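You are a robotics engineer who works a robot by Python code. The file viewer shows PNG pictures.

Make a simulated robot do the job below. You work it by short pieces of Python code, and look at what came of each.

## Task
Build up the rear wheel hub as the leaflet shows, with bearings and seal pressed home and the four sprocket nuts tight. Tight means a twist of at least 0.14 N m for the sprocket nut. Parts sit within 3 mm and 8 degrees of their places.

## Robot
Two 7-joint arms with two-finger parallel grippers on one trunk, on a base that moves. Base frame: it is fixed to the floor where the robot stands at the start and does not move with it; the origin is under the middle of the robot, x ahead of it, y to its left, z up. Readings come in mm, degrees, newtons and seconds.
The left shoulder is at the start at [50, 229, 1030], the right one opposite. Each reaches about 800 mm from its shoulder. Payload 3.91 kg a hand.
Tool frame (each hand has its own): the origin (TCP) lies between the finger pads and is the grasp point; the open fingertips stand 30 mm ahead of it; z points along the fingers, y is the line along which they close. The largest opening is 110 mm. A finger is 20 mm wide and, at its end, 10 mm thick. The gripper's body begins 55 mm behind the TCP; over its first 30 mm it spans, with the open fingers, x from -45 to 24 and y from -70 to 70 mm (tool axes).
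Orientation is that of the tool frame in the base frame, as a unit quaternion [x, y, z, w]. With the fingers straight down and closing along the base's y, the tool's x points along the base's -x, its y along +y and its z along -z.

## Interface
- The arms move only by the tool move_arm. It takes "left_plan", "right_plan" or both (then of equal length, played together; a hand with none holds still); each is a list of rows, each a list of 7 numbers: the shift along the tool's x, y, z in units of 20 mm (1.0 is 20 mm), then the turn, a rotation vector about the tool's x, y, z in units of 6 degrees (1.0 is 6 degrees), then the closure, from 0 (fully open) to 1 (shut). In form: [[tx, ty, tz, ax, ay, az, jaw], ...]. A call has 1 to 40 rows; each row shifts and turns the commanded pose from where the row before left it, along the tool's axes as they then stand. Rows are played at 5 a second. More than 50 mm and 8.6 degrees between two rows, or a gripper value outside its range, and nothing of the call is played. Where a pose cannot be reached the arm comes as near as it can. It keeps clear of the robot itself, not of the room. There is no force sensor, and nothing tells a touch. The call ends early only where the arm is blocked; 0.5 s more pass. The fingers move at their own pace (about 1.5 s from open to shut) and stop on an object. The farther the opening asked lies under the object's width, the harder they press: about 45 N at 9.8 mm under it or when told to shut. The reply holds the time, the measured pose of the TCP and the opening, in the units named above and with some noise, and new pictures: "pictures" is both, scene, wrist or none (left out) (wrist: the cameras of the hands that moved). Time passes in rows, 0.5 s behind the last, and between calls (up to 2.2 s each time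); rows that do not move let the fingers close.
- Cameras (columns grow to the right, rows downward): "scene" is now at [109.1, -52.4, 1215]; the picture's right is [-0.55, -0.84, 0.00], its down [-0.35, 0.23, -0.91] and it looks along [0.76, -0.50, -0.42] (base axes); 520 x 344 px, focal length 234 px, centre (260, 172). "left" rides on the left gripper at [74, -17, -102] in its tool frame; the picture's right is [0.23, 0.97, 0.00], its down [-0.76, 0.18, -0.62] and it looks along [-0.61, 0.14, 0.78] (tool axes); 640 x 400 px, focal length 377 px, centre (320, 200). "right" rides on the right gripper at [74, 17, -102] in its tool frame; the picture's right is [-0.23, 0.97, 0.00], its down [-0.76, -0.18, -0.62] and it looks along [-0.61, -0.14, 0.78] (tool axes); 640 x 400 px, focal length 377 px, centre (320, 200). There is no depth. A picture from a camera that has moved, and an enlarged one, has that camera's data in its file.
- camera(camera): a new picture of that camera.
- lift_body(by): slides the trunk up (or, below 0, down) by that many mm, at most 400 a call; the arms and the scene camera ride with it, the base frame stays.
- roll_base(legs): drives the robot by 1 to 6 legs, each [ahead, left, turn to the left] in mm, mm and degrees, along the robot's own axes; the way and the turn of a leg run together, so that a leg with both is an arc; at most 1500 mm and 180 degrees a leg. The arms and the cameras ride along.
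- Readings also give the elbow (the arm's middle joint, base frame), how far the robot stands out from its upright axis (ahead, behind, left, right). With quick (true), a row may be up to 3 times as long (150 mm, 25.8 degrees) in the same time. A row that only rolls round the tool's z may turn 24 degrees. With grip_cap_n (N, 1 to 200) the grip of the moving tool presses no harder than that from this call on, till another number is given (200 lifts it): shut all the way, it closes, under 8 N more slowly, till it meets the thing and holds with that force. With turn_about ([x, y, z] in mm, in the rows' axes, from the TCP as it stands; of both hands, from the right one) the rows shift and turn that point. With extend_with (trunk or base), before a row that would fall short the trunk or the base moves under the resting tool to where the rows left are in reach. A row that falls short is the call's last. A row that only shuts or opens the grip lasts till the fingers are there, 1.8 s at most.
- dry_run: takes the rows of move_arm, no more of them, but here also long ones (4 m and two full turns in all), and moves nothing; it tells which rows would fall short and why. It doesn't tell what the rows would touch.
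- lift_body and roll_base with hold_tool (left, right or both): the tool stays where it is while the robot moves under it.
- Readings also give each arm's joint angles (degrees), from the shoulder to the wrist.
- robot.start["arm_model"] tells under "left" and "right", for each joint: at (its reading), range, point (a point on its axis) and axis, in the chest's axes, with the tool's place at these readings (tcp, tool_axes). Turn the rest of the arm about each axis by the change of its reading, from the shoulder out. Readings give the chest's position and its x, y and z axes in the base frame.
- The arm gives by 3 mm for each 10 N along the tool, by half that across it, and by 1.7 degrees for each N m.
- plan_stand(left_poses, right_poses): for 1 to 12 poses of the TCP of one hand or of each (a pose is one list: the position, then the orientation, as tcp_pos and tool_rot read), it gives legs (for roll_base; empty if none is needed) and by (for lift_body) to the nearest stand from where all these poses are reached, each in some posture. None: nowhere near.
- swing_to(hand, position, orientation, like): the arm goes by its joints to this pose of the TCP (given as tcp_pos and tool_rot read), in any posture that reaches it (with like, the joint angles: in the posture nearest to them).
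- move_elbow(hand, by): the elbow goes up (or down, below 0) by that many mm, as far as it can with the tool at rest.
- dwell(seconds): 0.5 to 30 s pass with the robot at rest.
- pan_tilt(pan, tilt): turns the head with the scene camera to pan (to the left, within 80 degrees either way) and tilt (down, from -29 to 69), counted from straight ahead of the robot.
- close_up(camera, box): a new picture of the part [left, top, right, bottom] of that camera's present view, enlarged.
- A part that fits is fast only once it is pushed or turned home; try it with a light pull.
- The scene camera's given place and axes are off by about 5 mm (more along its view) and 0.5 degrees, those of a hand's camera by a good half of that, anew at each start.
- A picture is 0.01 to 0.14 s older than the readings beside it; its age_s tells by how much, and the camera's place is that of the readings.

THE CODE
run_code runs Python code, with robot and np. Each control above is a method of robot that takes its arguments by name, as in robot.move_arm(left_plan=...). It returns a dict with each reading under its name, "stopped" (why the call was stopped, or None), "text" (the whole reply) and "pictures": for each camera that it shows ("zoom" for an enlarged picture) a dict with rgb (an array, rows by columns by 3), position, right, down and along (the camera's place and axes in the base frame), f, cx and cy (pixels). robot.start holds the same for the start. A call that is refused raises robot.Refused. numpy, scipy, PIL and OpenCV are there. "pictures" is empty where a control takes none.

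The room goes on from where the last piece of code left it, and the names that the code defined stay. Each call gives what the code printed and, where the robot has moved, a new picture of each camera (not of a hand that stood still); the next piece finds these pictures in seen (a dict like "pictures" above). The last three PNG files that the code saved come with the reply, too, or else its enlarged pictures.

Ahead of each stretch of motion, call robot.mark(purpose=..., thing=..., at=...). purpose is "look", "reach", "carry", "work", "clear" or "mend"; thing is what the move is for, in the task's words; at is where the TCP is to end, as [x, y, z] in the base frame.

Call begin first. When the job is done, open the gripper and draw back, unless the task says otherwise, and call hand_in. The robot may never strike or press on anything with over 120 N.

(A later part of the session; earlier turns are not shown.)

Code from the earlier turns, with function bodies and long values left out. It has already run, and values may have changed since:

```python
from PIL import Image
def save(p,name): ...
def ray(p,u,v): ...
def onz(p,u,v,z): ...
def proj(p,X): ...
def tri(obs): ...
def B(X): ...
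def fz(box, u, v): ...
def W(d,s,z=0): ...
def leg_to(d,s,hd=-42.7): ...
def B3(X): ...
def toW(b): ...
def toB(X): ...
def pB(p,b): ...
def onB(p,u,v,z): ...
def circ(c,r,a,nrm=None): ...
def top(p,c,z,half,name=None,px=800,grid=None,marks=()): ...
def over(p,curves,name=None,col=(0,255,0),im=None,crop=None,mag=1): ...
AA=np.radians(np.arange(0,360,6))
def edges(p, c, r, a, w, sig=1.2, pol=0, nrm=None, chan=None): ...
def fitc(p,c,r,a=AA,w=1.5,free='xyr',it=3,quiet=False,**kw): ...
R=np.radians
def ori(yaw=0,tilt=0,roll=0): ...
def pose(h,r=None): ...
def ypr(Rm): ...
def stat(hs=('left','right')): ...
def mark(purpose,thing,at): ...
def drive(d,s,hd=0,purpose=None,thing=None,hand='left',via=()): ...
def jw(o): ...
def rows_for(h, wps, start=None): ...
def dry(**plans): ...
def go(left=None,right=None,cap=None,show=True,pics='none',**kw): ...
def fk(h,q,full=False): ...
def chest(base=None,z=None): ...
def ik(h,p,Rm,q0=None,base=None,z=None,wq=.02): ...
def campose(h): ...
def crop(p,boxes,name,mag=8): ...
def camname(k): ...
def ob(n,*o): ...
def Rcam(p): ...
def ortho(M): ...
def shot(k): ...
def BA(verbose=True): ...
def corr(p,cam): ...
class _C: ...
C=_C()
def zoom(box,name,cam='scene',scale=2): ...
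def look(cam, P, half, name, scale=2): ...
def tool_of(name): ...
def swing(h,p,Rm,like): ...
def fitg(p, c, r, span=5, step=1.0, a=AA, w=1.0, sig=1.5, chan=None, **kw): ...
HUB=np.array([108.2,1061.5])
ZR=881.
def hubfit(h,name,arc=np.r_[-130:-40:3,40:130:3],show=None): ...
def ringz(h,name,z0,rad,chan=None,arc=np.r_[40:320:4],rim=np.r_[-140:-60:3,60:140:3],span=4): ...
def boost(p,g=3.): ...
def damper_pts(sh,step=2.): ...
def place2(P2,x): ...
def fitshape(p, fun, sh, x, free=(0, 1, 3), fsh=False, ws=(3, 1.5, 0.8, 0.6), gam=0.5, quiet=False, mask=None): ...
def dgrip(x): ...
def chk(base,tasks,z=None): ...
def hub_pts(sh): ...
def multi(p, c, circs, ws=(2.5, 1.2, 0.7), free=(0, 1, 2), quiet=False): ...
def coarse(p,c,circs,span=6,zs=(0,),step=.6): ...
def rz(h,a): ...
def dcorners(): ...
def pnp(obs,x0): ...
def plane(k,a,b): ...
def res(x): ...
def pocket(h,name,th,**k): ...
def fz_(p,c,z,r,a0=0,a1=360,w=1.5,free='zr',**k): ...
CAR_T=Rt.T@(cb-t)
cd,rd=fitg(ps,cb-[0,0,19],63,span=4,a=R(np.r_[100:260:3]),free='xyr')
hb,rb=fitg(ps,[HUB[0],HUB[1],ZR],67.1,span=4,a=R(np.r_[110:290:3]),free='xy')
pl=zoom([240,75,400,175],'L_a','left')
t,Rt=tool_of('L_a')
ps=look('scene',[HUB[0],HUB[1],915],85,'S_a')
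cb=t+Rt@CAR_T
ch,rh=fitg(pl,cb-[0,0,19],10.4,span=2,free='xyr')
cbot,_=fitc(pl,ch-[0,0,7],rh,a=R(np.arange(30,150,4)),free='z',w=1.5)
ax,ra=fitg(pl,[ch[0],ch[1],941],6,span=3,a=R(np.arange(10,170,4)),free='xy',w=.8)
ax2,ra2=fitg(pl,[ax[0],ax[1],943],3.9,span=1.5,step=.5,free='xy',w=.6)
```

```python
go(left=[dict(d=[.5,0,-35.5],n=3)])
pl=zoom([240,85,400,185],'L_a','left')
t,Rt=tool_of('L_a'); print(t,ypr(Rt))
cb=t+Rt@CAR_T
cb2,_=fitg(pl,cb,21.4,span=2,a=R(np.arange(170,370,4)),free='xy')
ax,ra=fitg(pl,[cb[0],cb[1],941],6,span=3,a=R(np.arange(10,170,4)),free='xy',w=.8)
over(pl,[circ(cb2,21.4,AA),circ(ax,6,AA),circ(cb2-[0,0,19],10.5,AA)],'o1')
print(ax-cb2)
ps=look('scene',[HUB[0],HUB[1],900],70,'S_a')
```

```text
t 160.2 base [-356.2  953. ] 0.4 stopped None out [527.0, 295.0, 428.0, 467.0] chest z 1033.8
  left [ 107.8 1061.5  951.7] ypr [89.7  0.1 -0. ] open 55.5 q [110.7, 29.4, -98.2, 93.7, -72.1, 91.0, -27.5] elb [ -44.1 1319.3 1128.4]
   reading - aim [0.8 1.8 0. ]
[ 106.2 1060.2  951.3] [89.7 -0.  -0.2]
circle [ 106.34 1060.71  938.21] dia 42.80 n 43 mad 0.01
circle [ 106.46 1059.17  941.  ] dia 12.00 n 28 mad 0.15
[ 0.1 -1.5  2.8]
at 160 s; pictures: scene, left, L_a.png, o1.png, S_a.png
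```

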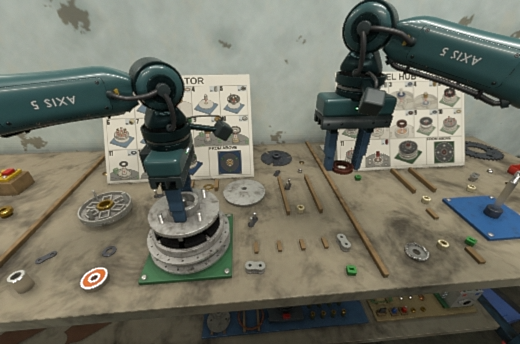

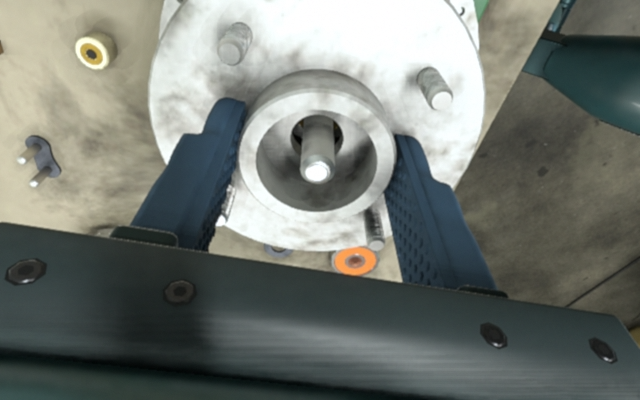

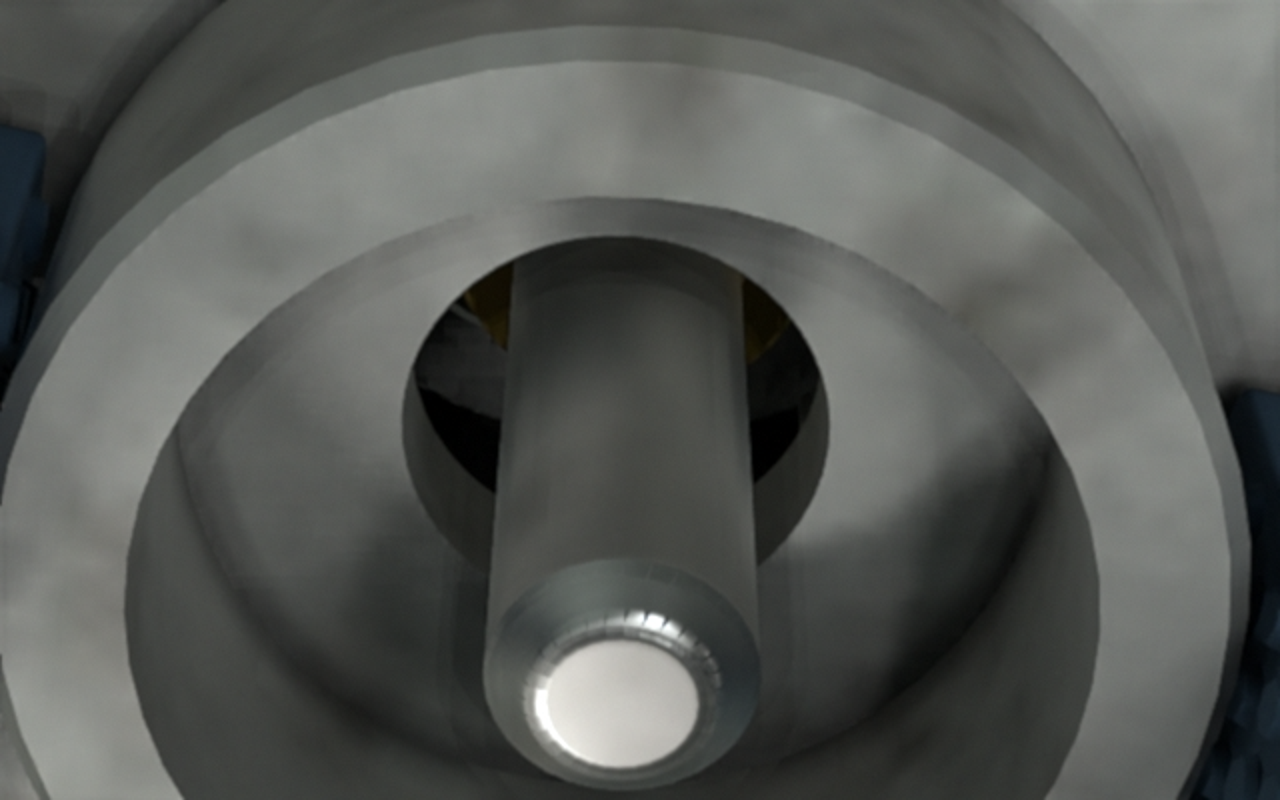

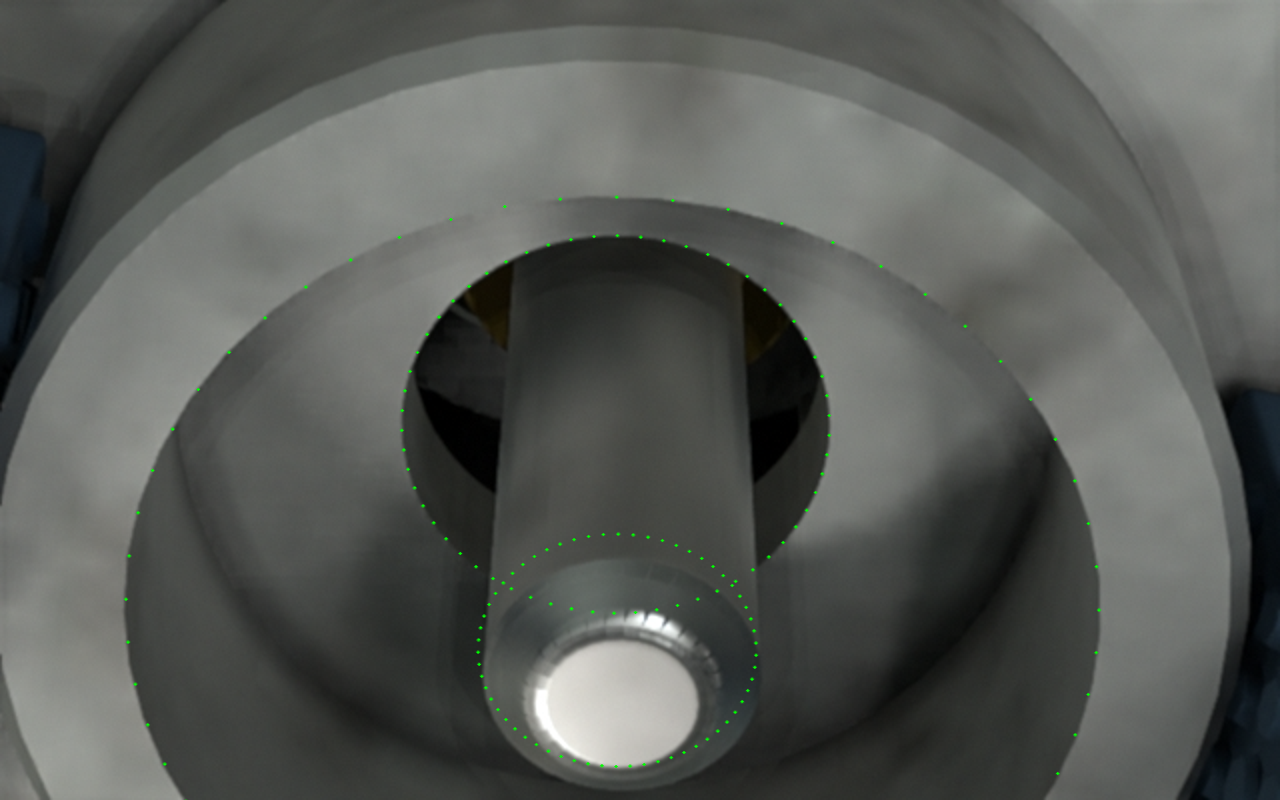

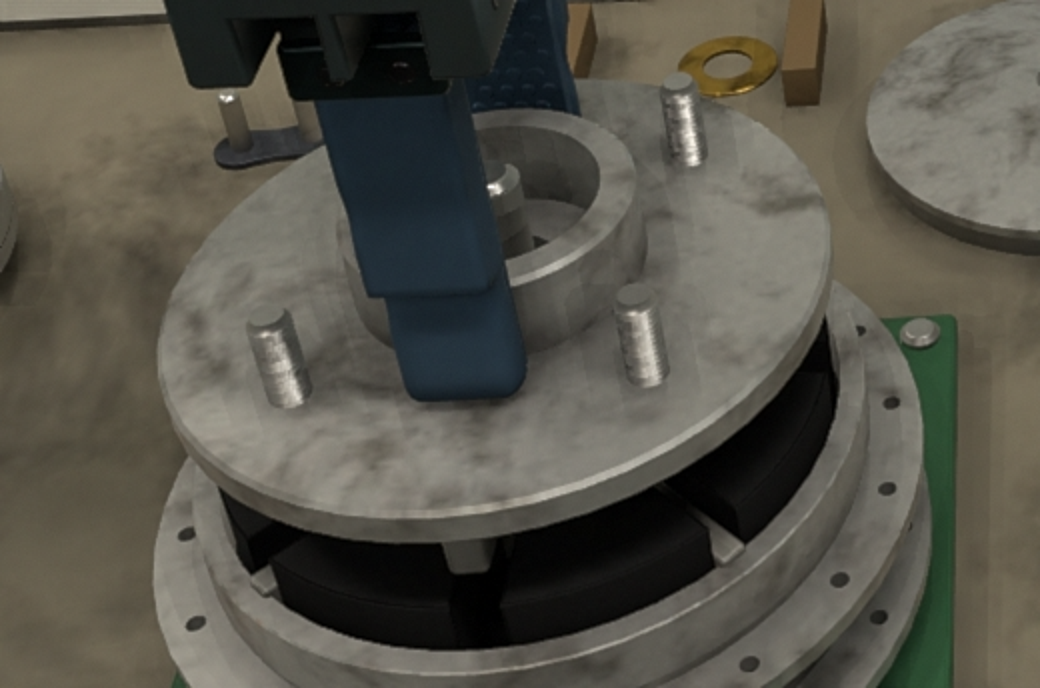

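```python
ax,ra=fitc(pl,[106.2,1060.3,941],6,a=R(np.r_[20:160:4,230:310:4]),free='xy',w=.5)
axz,_=fitc(pl,ax,6,a=R(np.r_[0:180:4,230:310:4]),free='xyz',w=.4)
at,rt=fitc(pl,[ax[0],ax[1],943],3.3,free='xyr',w=.5)
over(pl,[circ(cb2,21.4,AA),circ(ax,6,AA),circ(at,rt,AA)]+[np.array([[ax[0]+6*np.cos(a),ax[1]+6*np.sin(a),z] for z in np.arange(905,941,1.5)]) for a in (R(-13),R(167))],'o1')
print(ax-cb2, axz-cb2)
pv=zoom([*(pB(corr(robot.camera(camera='scene')['pictures']['scene'],'scene'),[HUB[0]-55,HUB[1],892])+[-22,-14.5]),*(pB(corr(robot.camera(camera='scene')['pictures']['scene'],'scene'),[HUB[0]-55,HUB[1],892])+[22,14.5])],'S_v')
Image.fromarray(boost(pv,2.5)['rgb'].astype(np.uint8) if isinstance(boost(pv,2.5),dict) else boost(pv,2.5)).save('S_v.png')
```

```text
circle [ 105.96 1060.42  941.  ] dia 12.00 n 52 mad 0.02
circle [ 106.09 1059.87  941.77] dia 12.00 n 62 mad 0.01
circle [ 106.04 1060.43  943.  ] dia 6.67 n 55 mad 0.01
[-0.4 -0.3  2.8] [-0.3 -0.8  3.6]
at 160 s; pictures: o1.png, S_v.png
```

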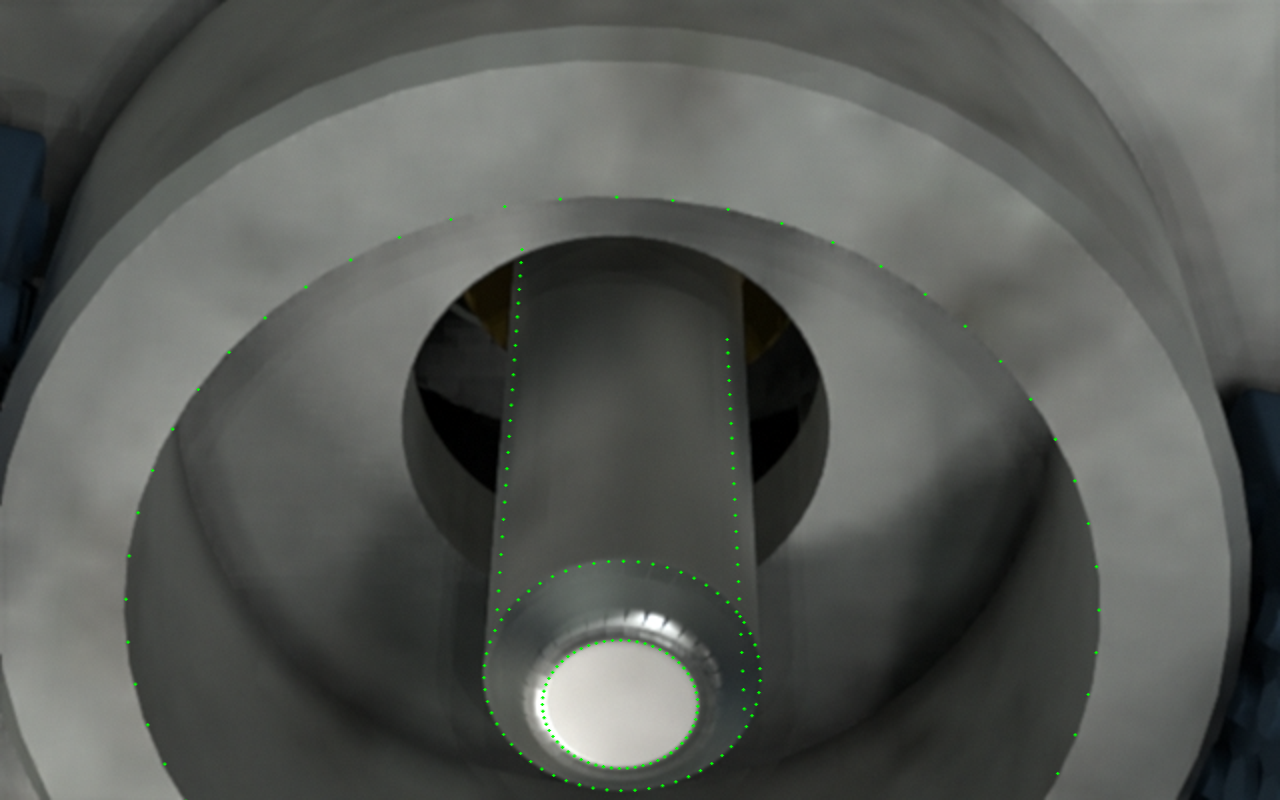

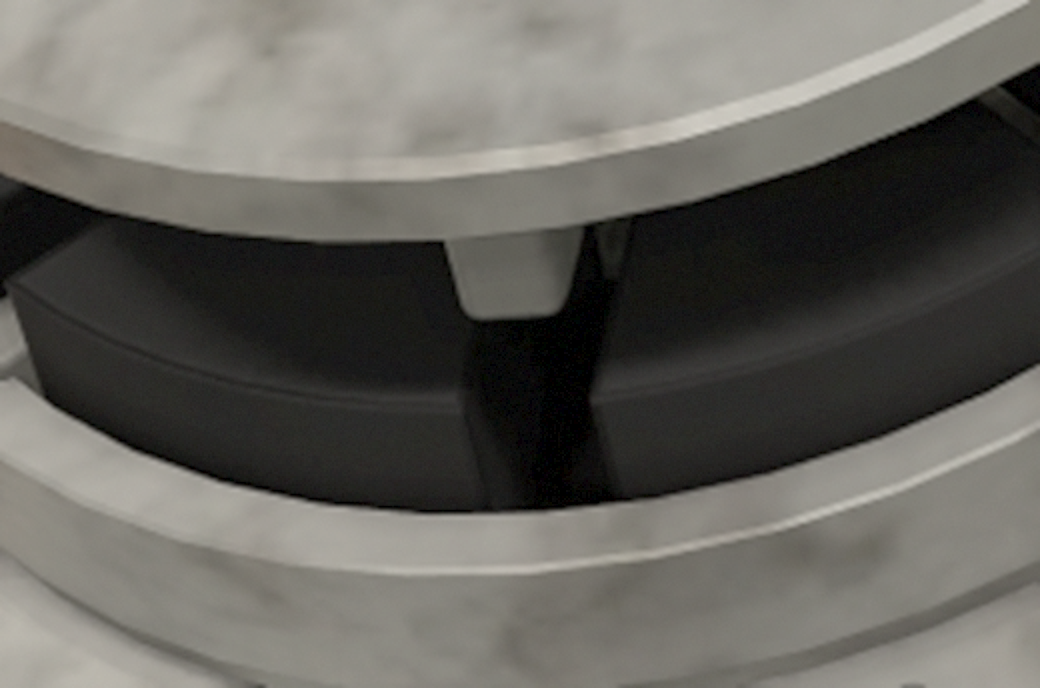

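```python
def axle(h,name,guess,z=941.,quiet=True,box=None):
    # centre of the axle at its chamfer ring, from a hand picture
    p=C[name]; o=toB(p['position']); az=np.degrees(np.arctan2(guess[1]-o[1],guess[0]-o[0]))
    arc=az+np.r_[-85:86:4,140:221:4]
    c=coarse(p,[guess[0],guess[1],z],[(6,0,arc,None),(6,0,az+np.r_[-85:86:4],None)],span=2.5,step=.2)
    c,_=fitc(p,c,6,a=R(arc),free='xy',w=.5,quiet=quiet); return c
go(left=[dict(d=[-.4,-.5,-1],n=1),dict(d=[0,0,-8],n=2)])
pl=zoom([240,100,400,200],'L_a','left')
t,Rt=tool_of('L_a'); print(t,ypr(Rt))
cb=t+Rt@CAR_T
cb2,_=fitg(pl,cb,21.4,span=2,a=R(np.arange(170,370,4)),free='xy')
ax=axle('left','L_a',cb2,quiet=False)
over(pl,[circ(cb2,21.4,AA),circ(ax,6,AA),circ(cb2-[0,0,19],10.5,AA)],'L_a')
print(ax-cb2)
ps=look('scene',[HUB[0]-30,HUB[1],895],45,'S_a')
```

```text
t 161.1 base [-356.2  953. ] 0.4 stopped None out [527.0, 295.0, 428.0, 467.0] chest z 1033.8
  left [ 107.7 1061.1  941.6] ypr [89.8 -0.  -0.1] open 55.5 q [109.9, 29.4, -98.6, 94.3, -72.9, 90.0, -27.0] elb [ -43.7 1317.5 1124.4]
   reading - aim [ 1.   1.8 -1.1]
[ 105.7 1059.4  941.7] [89.8  0.  -0. ]
circle [ 105.77 1059.91  928.61] dia 42.80 n 44 mad 0.03
circle [ 105.54 1061.44  941.  ] dia 12.00 n 32 mad 0.04
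[-0.2  1.5 12.4]
at 161 s; pictures: scene, left, L_a.png, S_a.png
```

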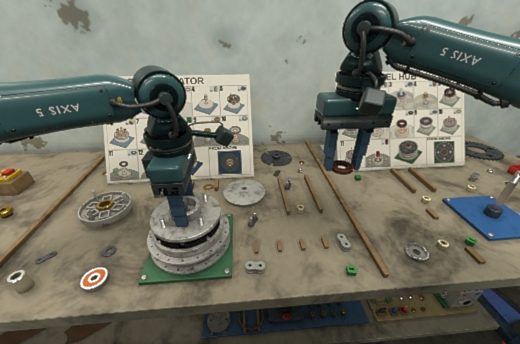

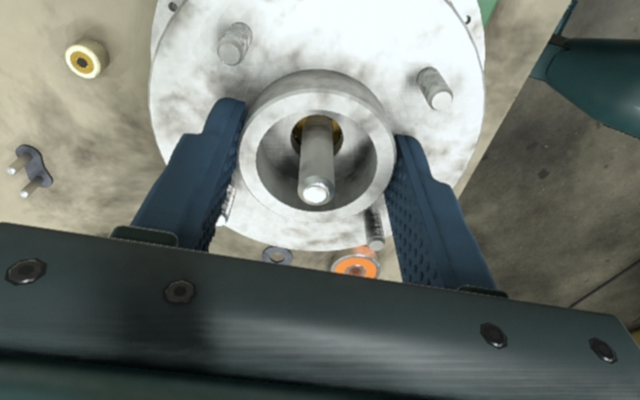

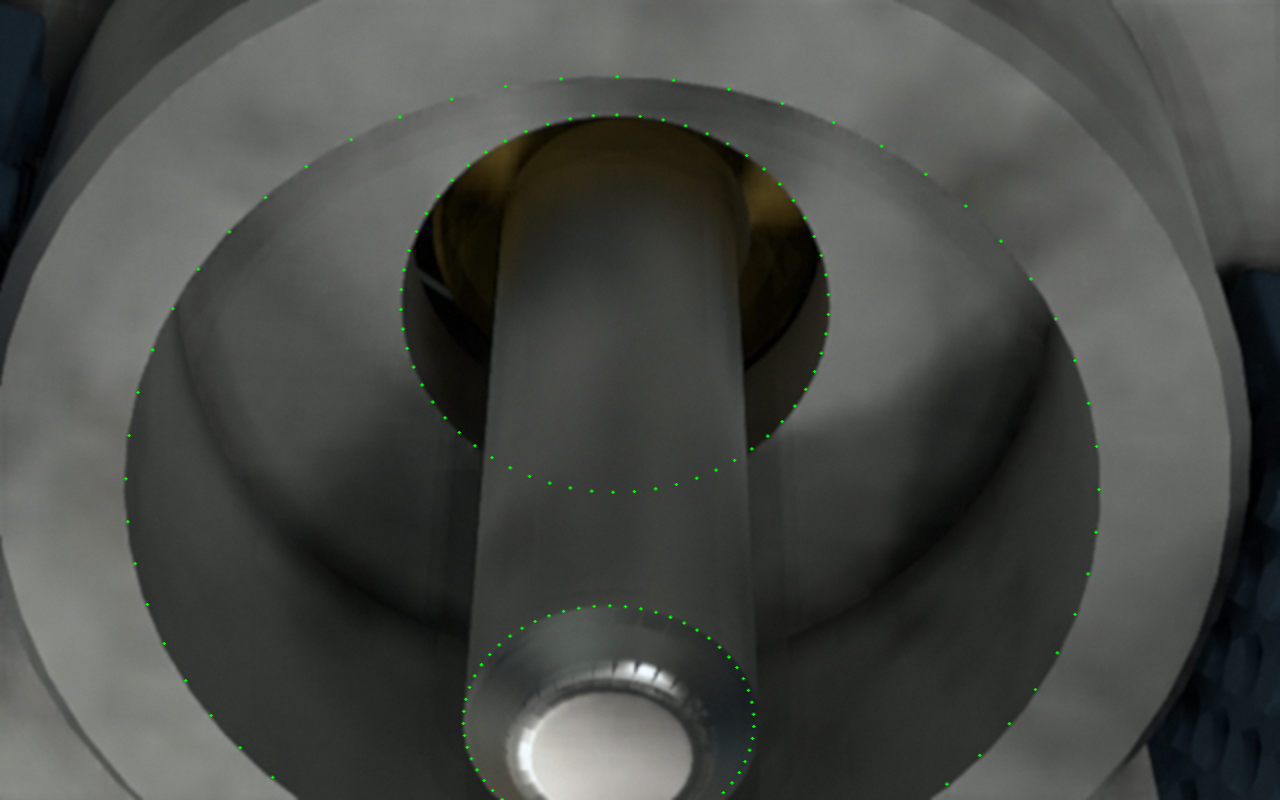

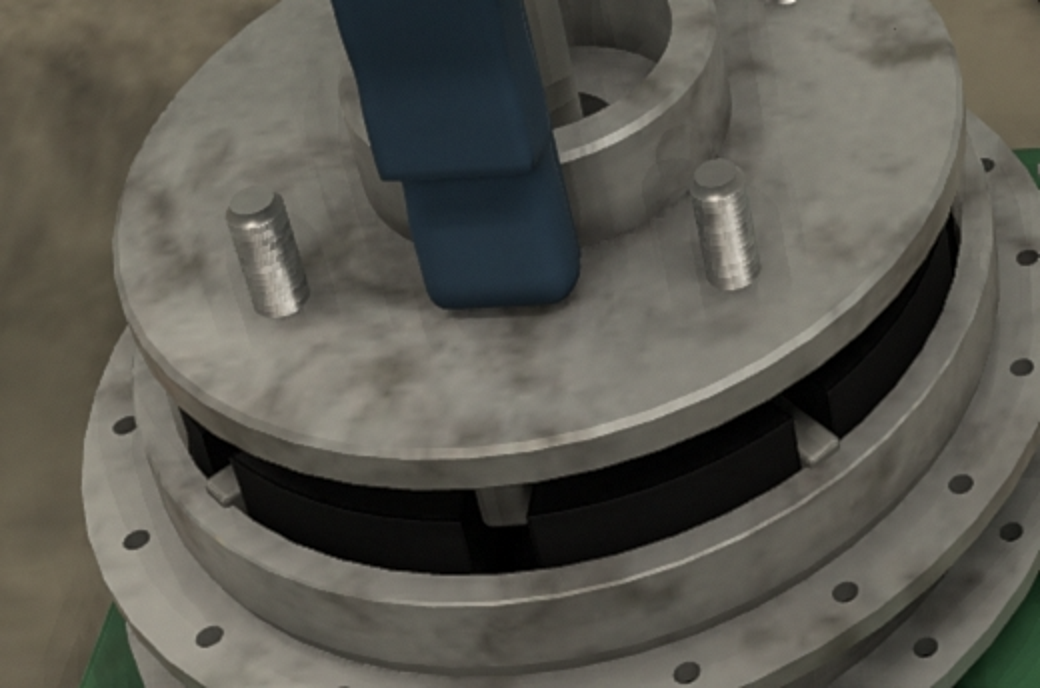

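```python
pl=zoom([270,105,376,171],'L_b','left')
t,Rt=tool_of('L_b'); cb=t+Rt@CAR_T
ch,_=fitg(pl,cb-[0,0,19],10.5,span=1,step=.4,a=R(np.r_[120:410:4]),free='xy',w=.5)
b=boost(pl,3.5); b=b['rgb'] if isinstance(b,dict) else b
over(pl,[circ(ch-[0,0,8],10.5,AA),circ(ch-[0,0,10],10,AA)[::2]],'L_b',im=np.ascontiguousarray(b).astype(np.uint8))
pl2=zoom([250,130,390,217],'L_a','left'); t,Rt=tool_of('L_a'); cb=t+Rt@CAR_T
cb2,_=fitg(pl2,cb,21.4,span=1,step=.4,a=R(np.arange(-20,200,4)),free='xy',w=.5)
ax=axle('left','L_a',cb2,quiet=False); axz,_=fitc(pl2,ax,6,free='xyz',w=.4); print(ax-cb2,axz-cb2)
```

```text
circle [ 105.72 1059.95  909.61] dia 21.00 n 67 mad 0.01
circle [ 105.73 1060.06  928.61] dia 42.80 n 55 mad 0.02
circle [ 104.26 1060.56  941.  ] dia 12.00 n 28 mad 0.10
circle [ 104.07 1061.3   940.1 ] dia 12.00 n 41 mad 0.09
[-1.5  0.5 12.4] [-1.7  1.2 11.5]
at 161 s; pictures: L_b.png, L_a.png
```

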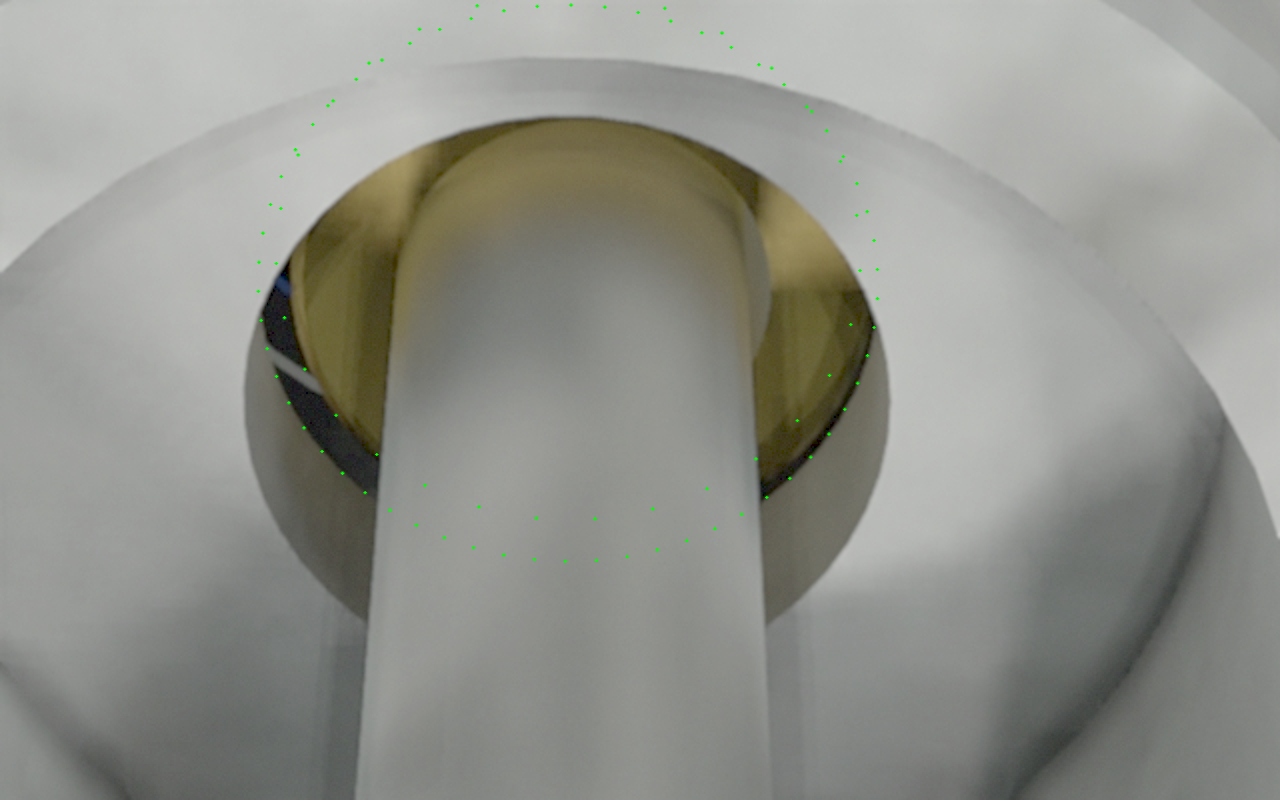

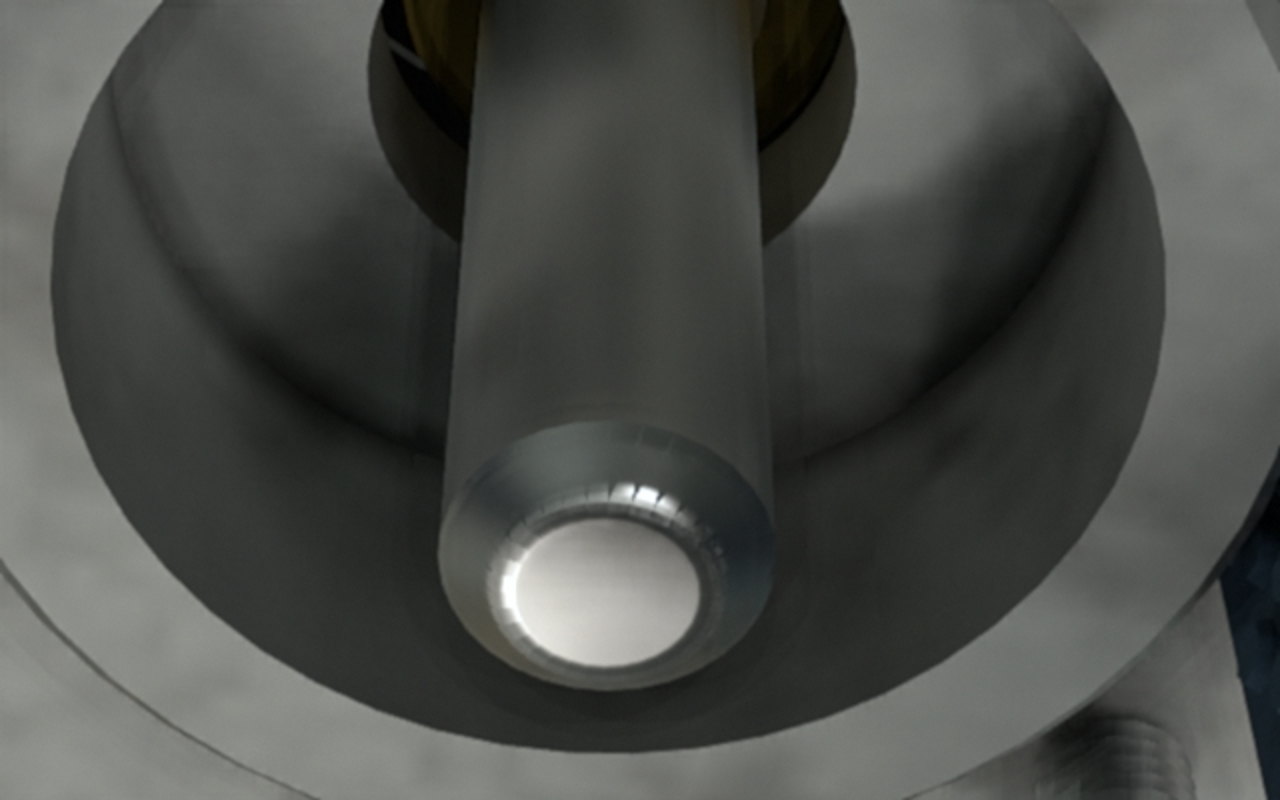

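```python
go(left=[dict(d=[-.4,.5,-.5],n=1),dict(d=[0,0,-11],n=3)])
pl=zoom([240,100,400,200],'L_a','left')
t,Rt=tool_of('L_a'); print(t,ypr(Rt))
cb=t+Rt@CAR_T
cb2,_=fitg(pl,cb,21.4,span=2,a=R(np.arange(170,370,4)),free='xyz')
ps=look('scene',[HUB[0]-30,HUB[1],895],55,'S_a')
```

```text
t 162.1 base [-356.2  953. ] 0.4 stopped None out [527.0, 295.0, 428.0, 467.0] chest z 1033.8
  left [ 108.7 1058.8  932.4] ypr [89.7  0.1 -0.2] open 55.5 q [108.9, 29.5, -99.0, 94.7, -73.7, 89.2, -26.8] elb [ -42.9 1318.9 1119. ]
   reading - aim [ 2.5 -1.   1.2]
[ 106.4 1061.2  931.6] [89.7 -0.  -0.1]
circle [ 106.57 1061.65  918.86] dia 42.80 n 43 mad 0.01
at 162 s; pictures: scene, left, L_a.png, S_a.png
```

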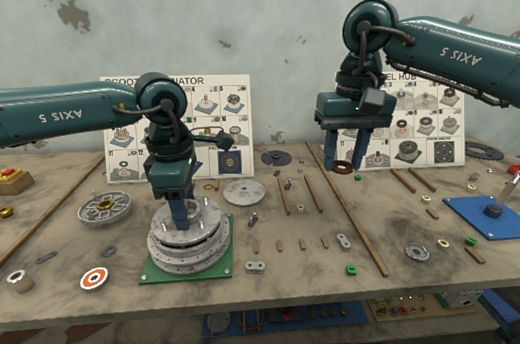

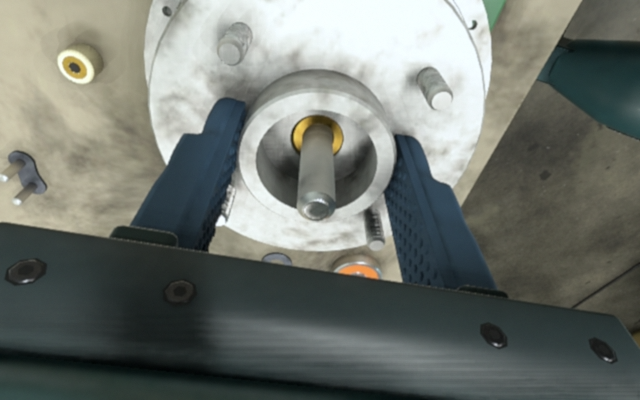

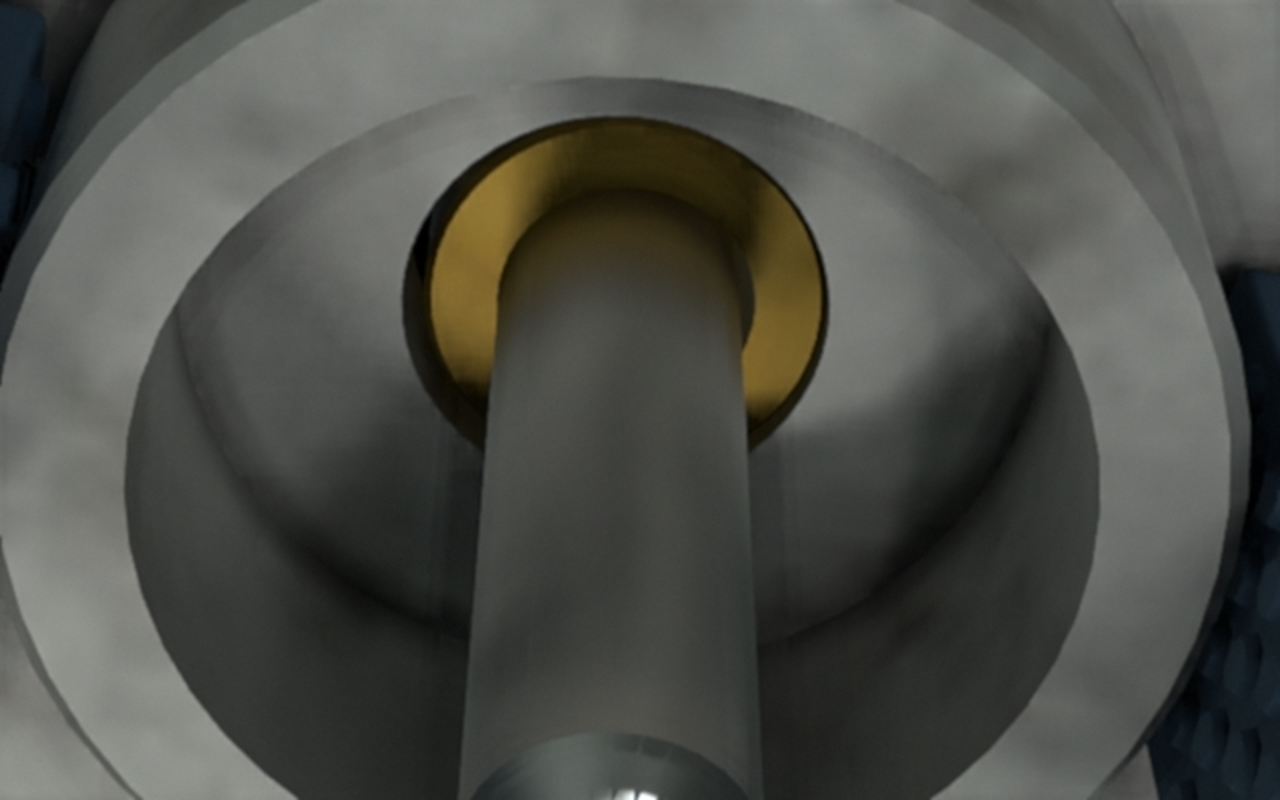

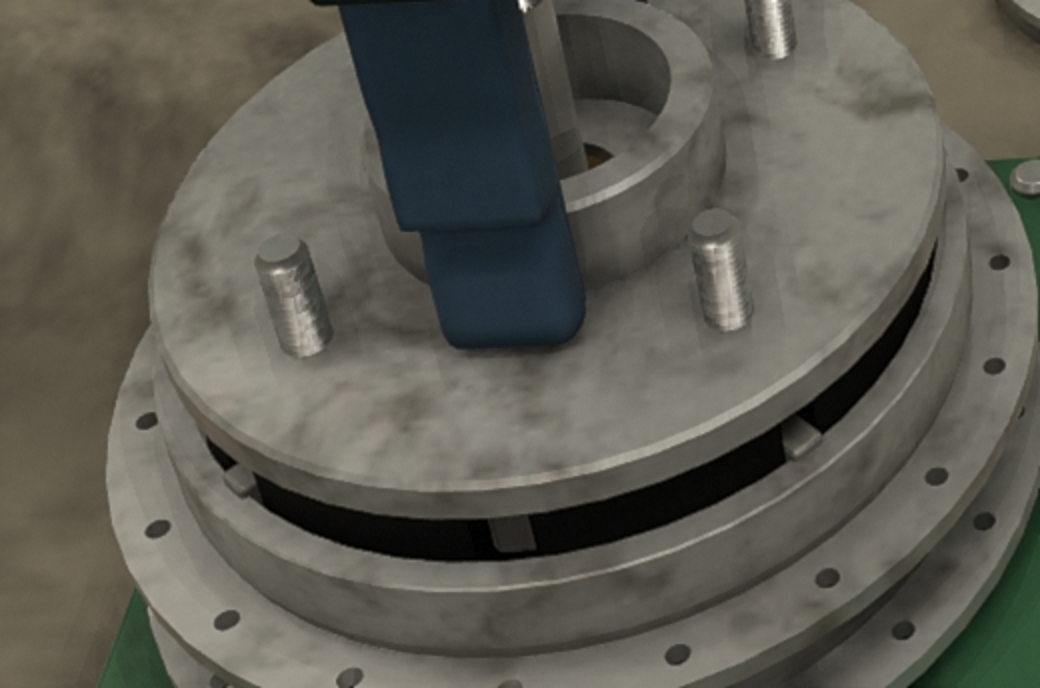

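```python
ch,_=fitc(pl,cb2-[0,0,19],10.5,a=R(np.r_[120:410:4]),free='xy',w=.3)
bb,rb=fitc(pl,ch+[-.5,0,-.8],9.6,a=R(np.r_[130:230:4,310:410:4]),free='xyr',w=.6,chan=[1,.5,-1.5])
ax,_=fitc(pl,[ch[0],ch[1],941],6,a=R(np.r_[230:320:4]),free='z',w=2)
print('axle ring above floor',ax[2]-ch[2])
over(pl,[circ(bb,rb,AA),circ(ax,6,AA)],'o1')
po=look('scene',[36,1213,828],30,'S_or')
oc,orr=fitg(po,[36,1213,830.3],18,span=6,free='xyr',chan=[1,0,-1])
over(po,[circ(oc,orr,AA),circ(oc,21,AA),circ(oc-[0,0,12],21,AA)],'S_or')
```

```text
circle [ 106.54 1061.68  899.86] dia 21.00 n 67 mad 0.03
circle [ 106.04 1061.52  899.06] dia 19.26 n 43 mad 0.01
circle [ 106.54 1061.68  941.42] dia 12.00 n 21 mad 0.01
axle ring above floor 41.561396019223935
circle [  39.81 1219.16  830.3 ] dia 36.76 n 34 mad 0.28
at 162 s; pictures: o1.png, S_or.png
```

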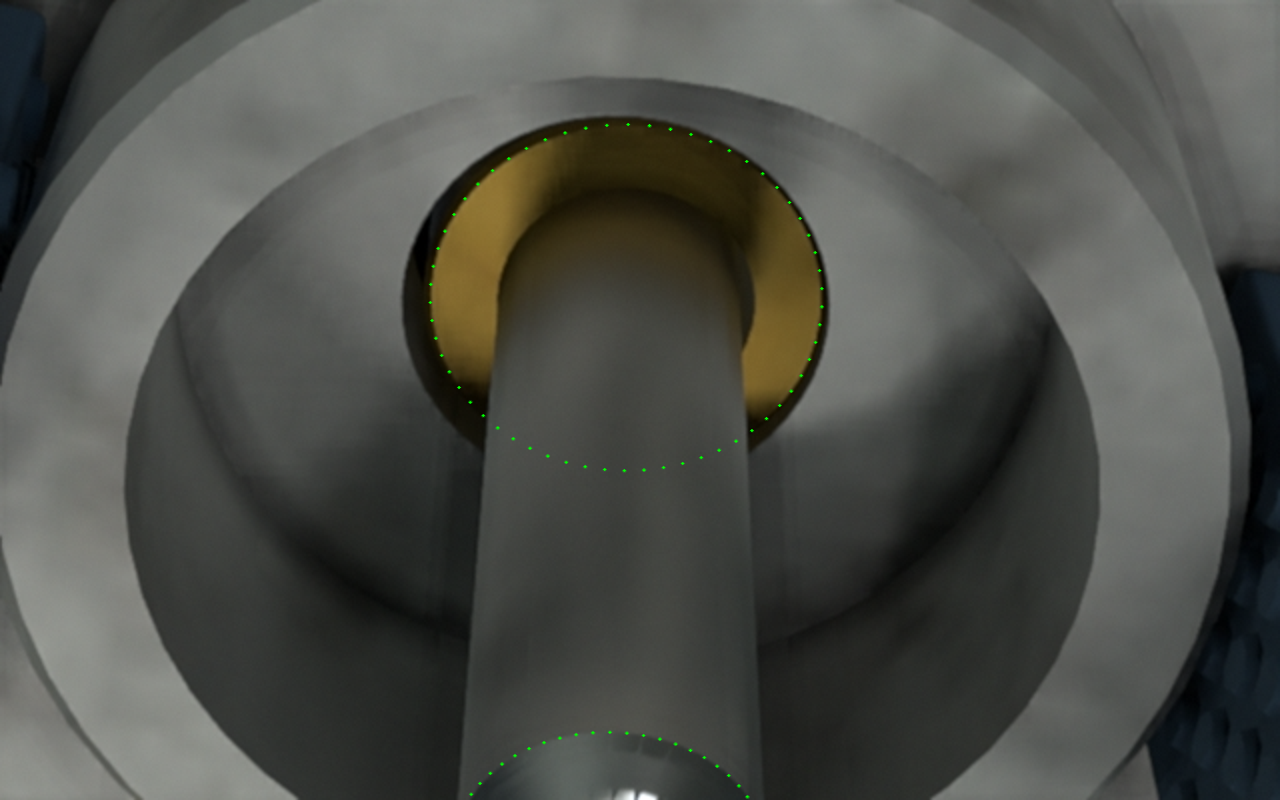

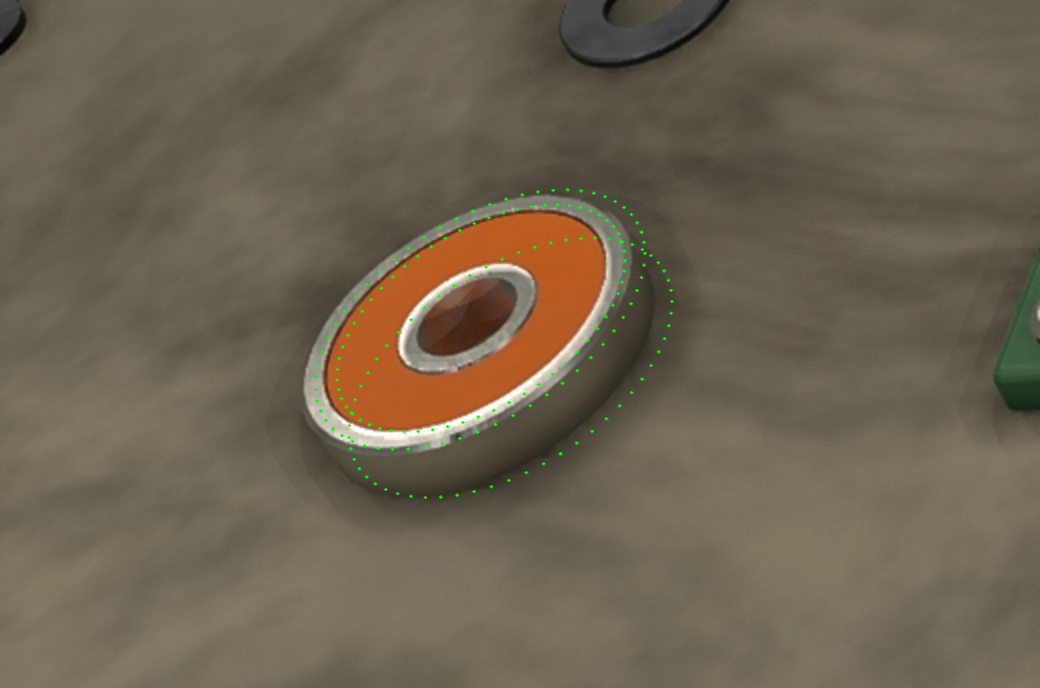

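```python
OR=np.array([38.,1220.])
mark('clear','sprocket carrier',[HUB[0],HUB[1],990])
go(left=[dict(d=[0,0,1.2],o=66,n=1),dict(n=1),dict(d=[0,0,56],n=2)],show=False)
mark('reach','orange bearing',[OR[0],OR[1],856])
go(left=[dict(p=[75,1140,985],n=3,o=58),dict(p=[OR[0]+2,OR[1]-6,925],n=3),dict(p=[OR[0],OR[1],885],n=1)])
pl=look('left',[OR[0],OR[1],830],35,'L_or2')
ps=look('scene',[HUB[0],HUB[1],905],65,'S_a')
```

```text
t 165.2 base [-356.2  953. ] 0.4 stopped None out [527.0, 295.0, 560.0, 467.0] chest z 1033.9
  left [  39.1 1220.3  885.6] ypr [89.7 -0.   0. ] open 57.4 q [107.6, 62.4, -102.9, 117.2, -81.6, 88.8, -36.9] elb [-156.5 1446.9 1079.7]
   reading - aim [1.1 0.3 0.6]
at 165 s; pictures: scene, left, L_or2.png, S_a.png
```

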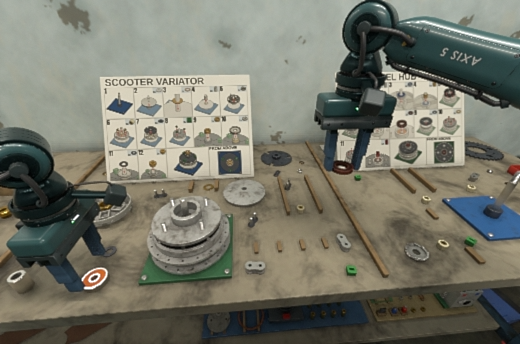

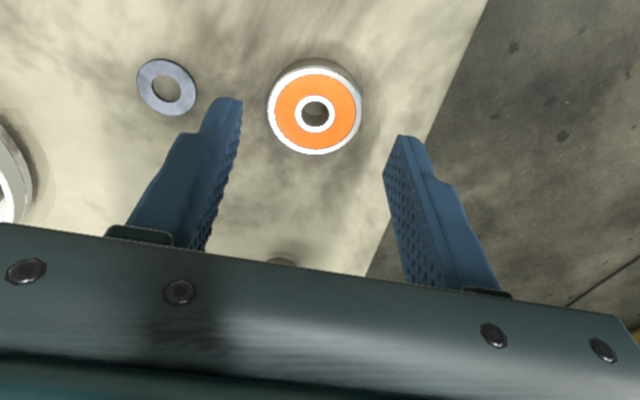

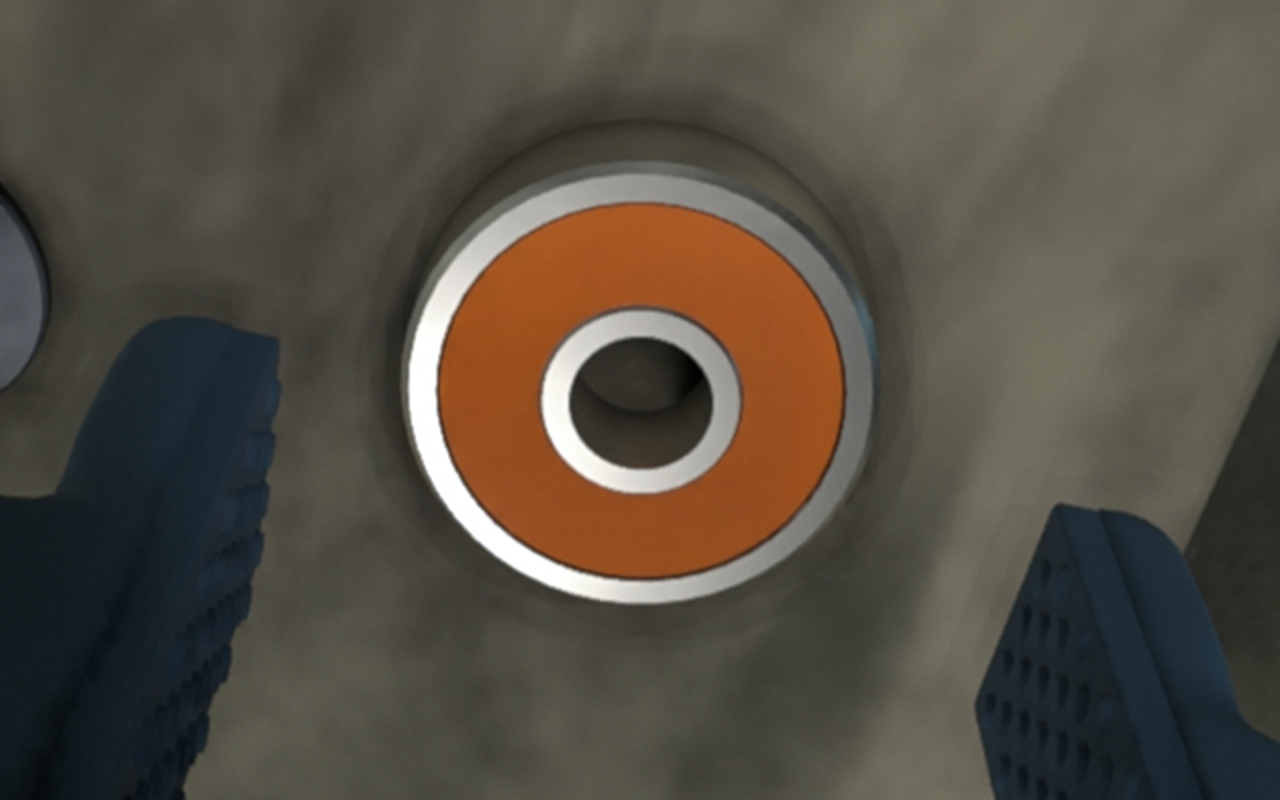

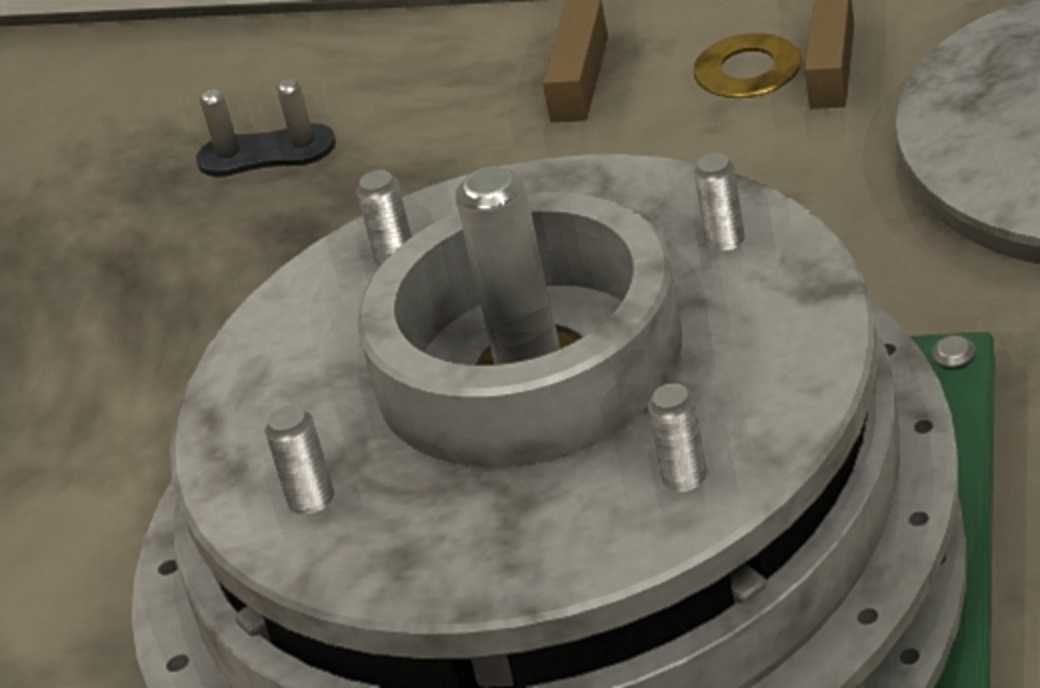

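```python
t,Rt=tool_of('L_or2')
o1_,r1_=fitg(pl,[OR[0],OR[1],830.3],6.4,span=5,free='xyr',w=.8)
o2_,r2_=fitc(pl,o1_,18.3,free='xyr',w=.8,chan=[1,0,-1])
o3_,r3_=fitc(pl,o1_-[0,0,12],r1_,a=R(np.arange(40,140,4)),free='z',w=1)
o4_,r4_=fitc(pl,o1_,20.8,a=R(np.arange(0,180,4)),free='r',w=1)
print(t,ypr(Rt),o1_-t)
```

```text
circle [  37.84 1220.32  830.3 ] dia 12.58 n 60 mad 0.01
circle [  37.87 1220.16  830.3 ] dia 35.28 n 60 mad 0.01
circle [  37.84 1220.32  818.64] dia 12.58 n 23 mad 0.01
circle [  37.84 1220.32  830.3 ] dia 40.60 n 42 mad 0.03
[  36.9 1219.5  884. ] [89.7  0.  -0.1] [  1.    0.9 -53.7]
at 165 s; pictures: none, as the robot has not moved
```

```python
go(left=[dict(d=[1.1,1.5,-22],o=51,n=1),dict(d=[0,0,-7.7],n=1)])
pl=zoom([220,70,420,195],'L_a','left')
t,Rt=tool_of('L_a')
def bearing(p,g):
    c=coarse(p,g,[(6.35,0,np.arange(0,360,6),None),(17.75,0,np.arange(0,360,6),[1,0,-1])],span=3,zs=(-2,-1,0,1,2),step=.4)
    a,ra=fitc(p,c,17.75,free='xyr',w=.8,chan=[1,0,-1]); b,rb=fitc(p,c,6.35,free='xyr',w=.6); return a,ra,b,rb
a,ra,b,rb=bearing(pl,t-[0,0,25.5])
for z in [a[2]]:
    print(Rt.T@(a-t),2*ra,2*rb)
```

```text
t 165.9 base [-356.2  953. ] 0.4 stopped None out [527.0, 295.0, 561.0, 467.0] chest z 1033.9
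  left [  38.4 1219.9  855.8] ypr [89.7 -0.   0. ] open 50.4 q [104.0, 62.5, -104.4, 117.6, -85.2, 85.4, -36.6] elb [-152.9 1448.9 1068.1]
   reading - aim [-0.7 -1.6  0.5]
circle [  38.41 1221.31  829.74] dia 35.27 n 60 mad 0.01
circle [  38.37 1221.55  829.74] dia 12.66 n 60 mad 0.01
[-0.4 -0.6 24.5] 35.26757351063257 12.657168756461218
at 166 s; pictures: scene, left, L_a.png
```

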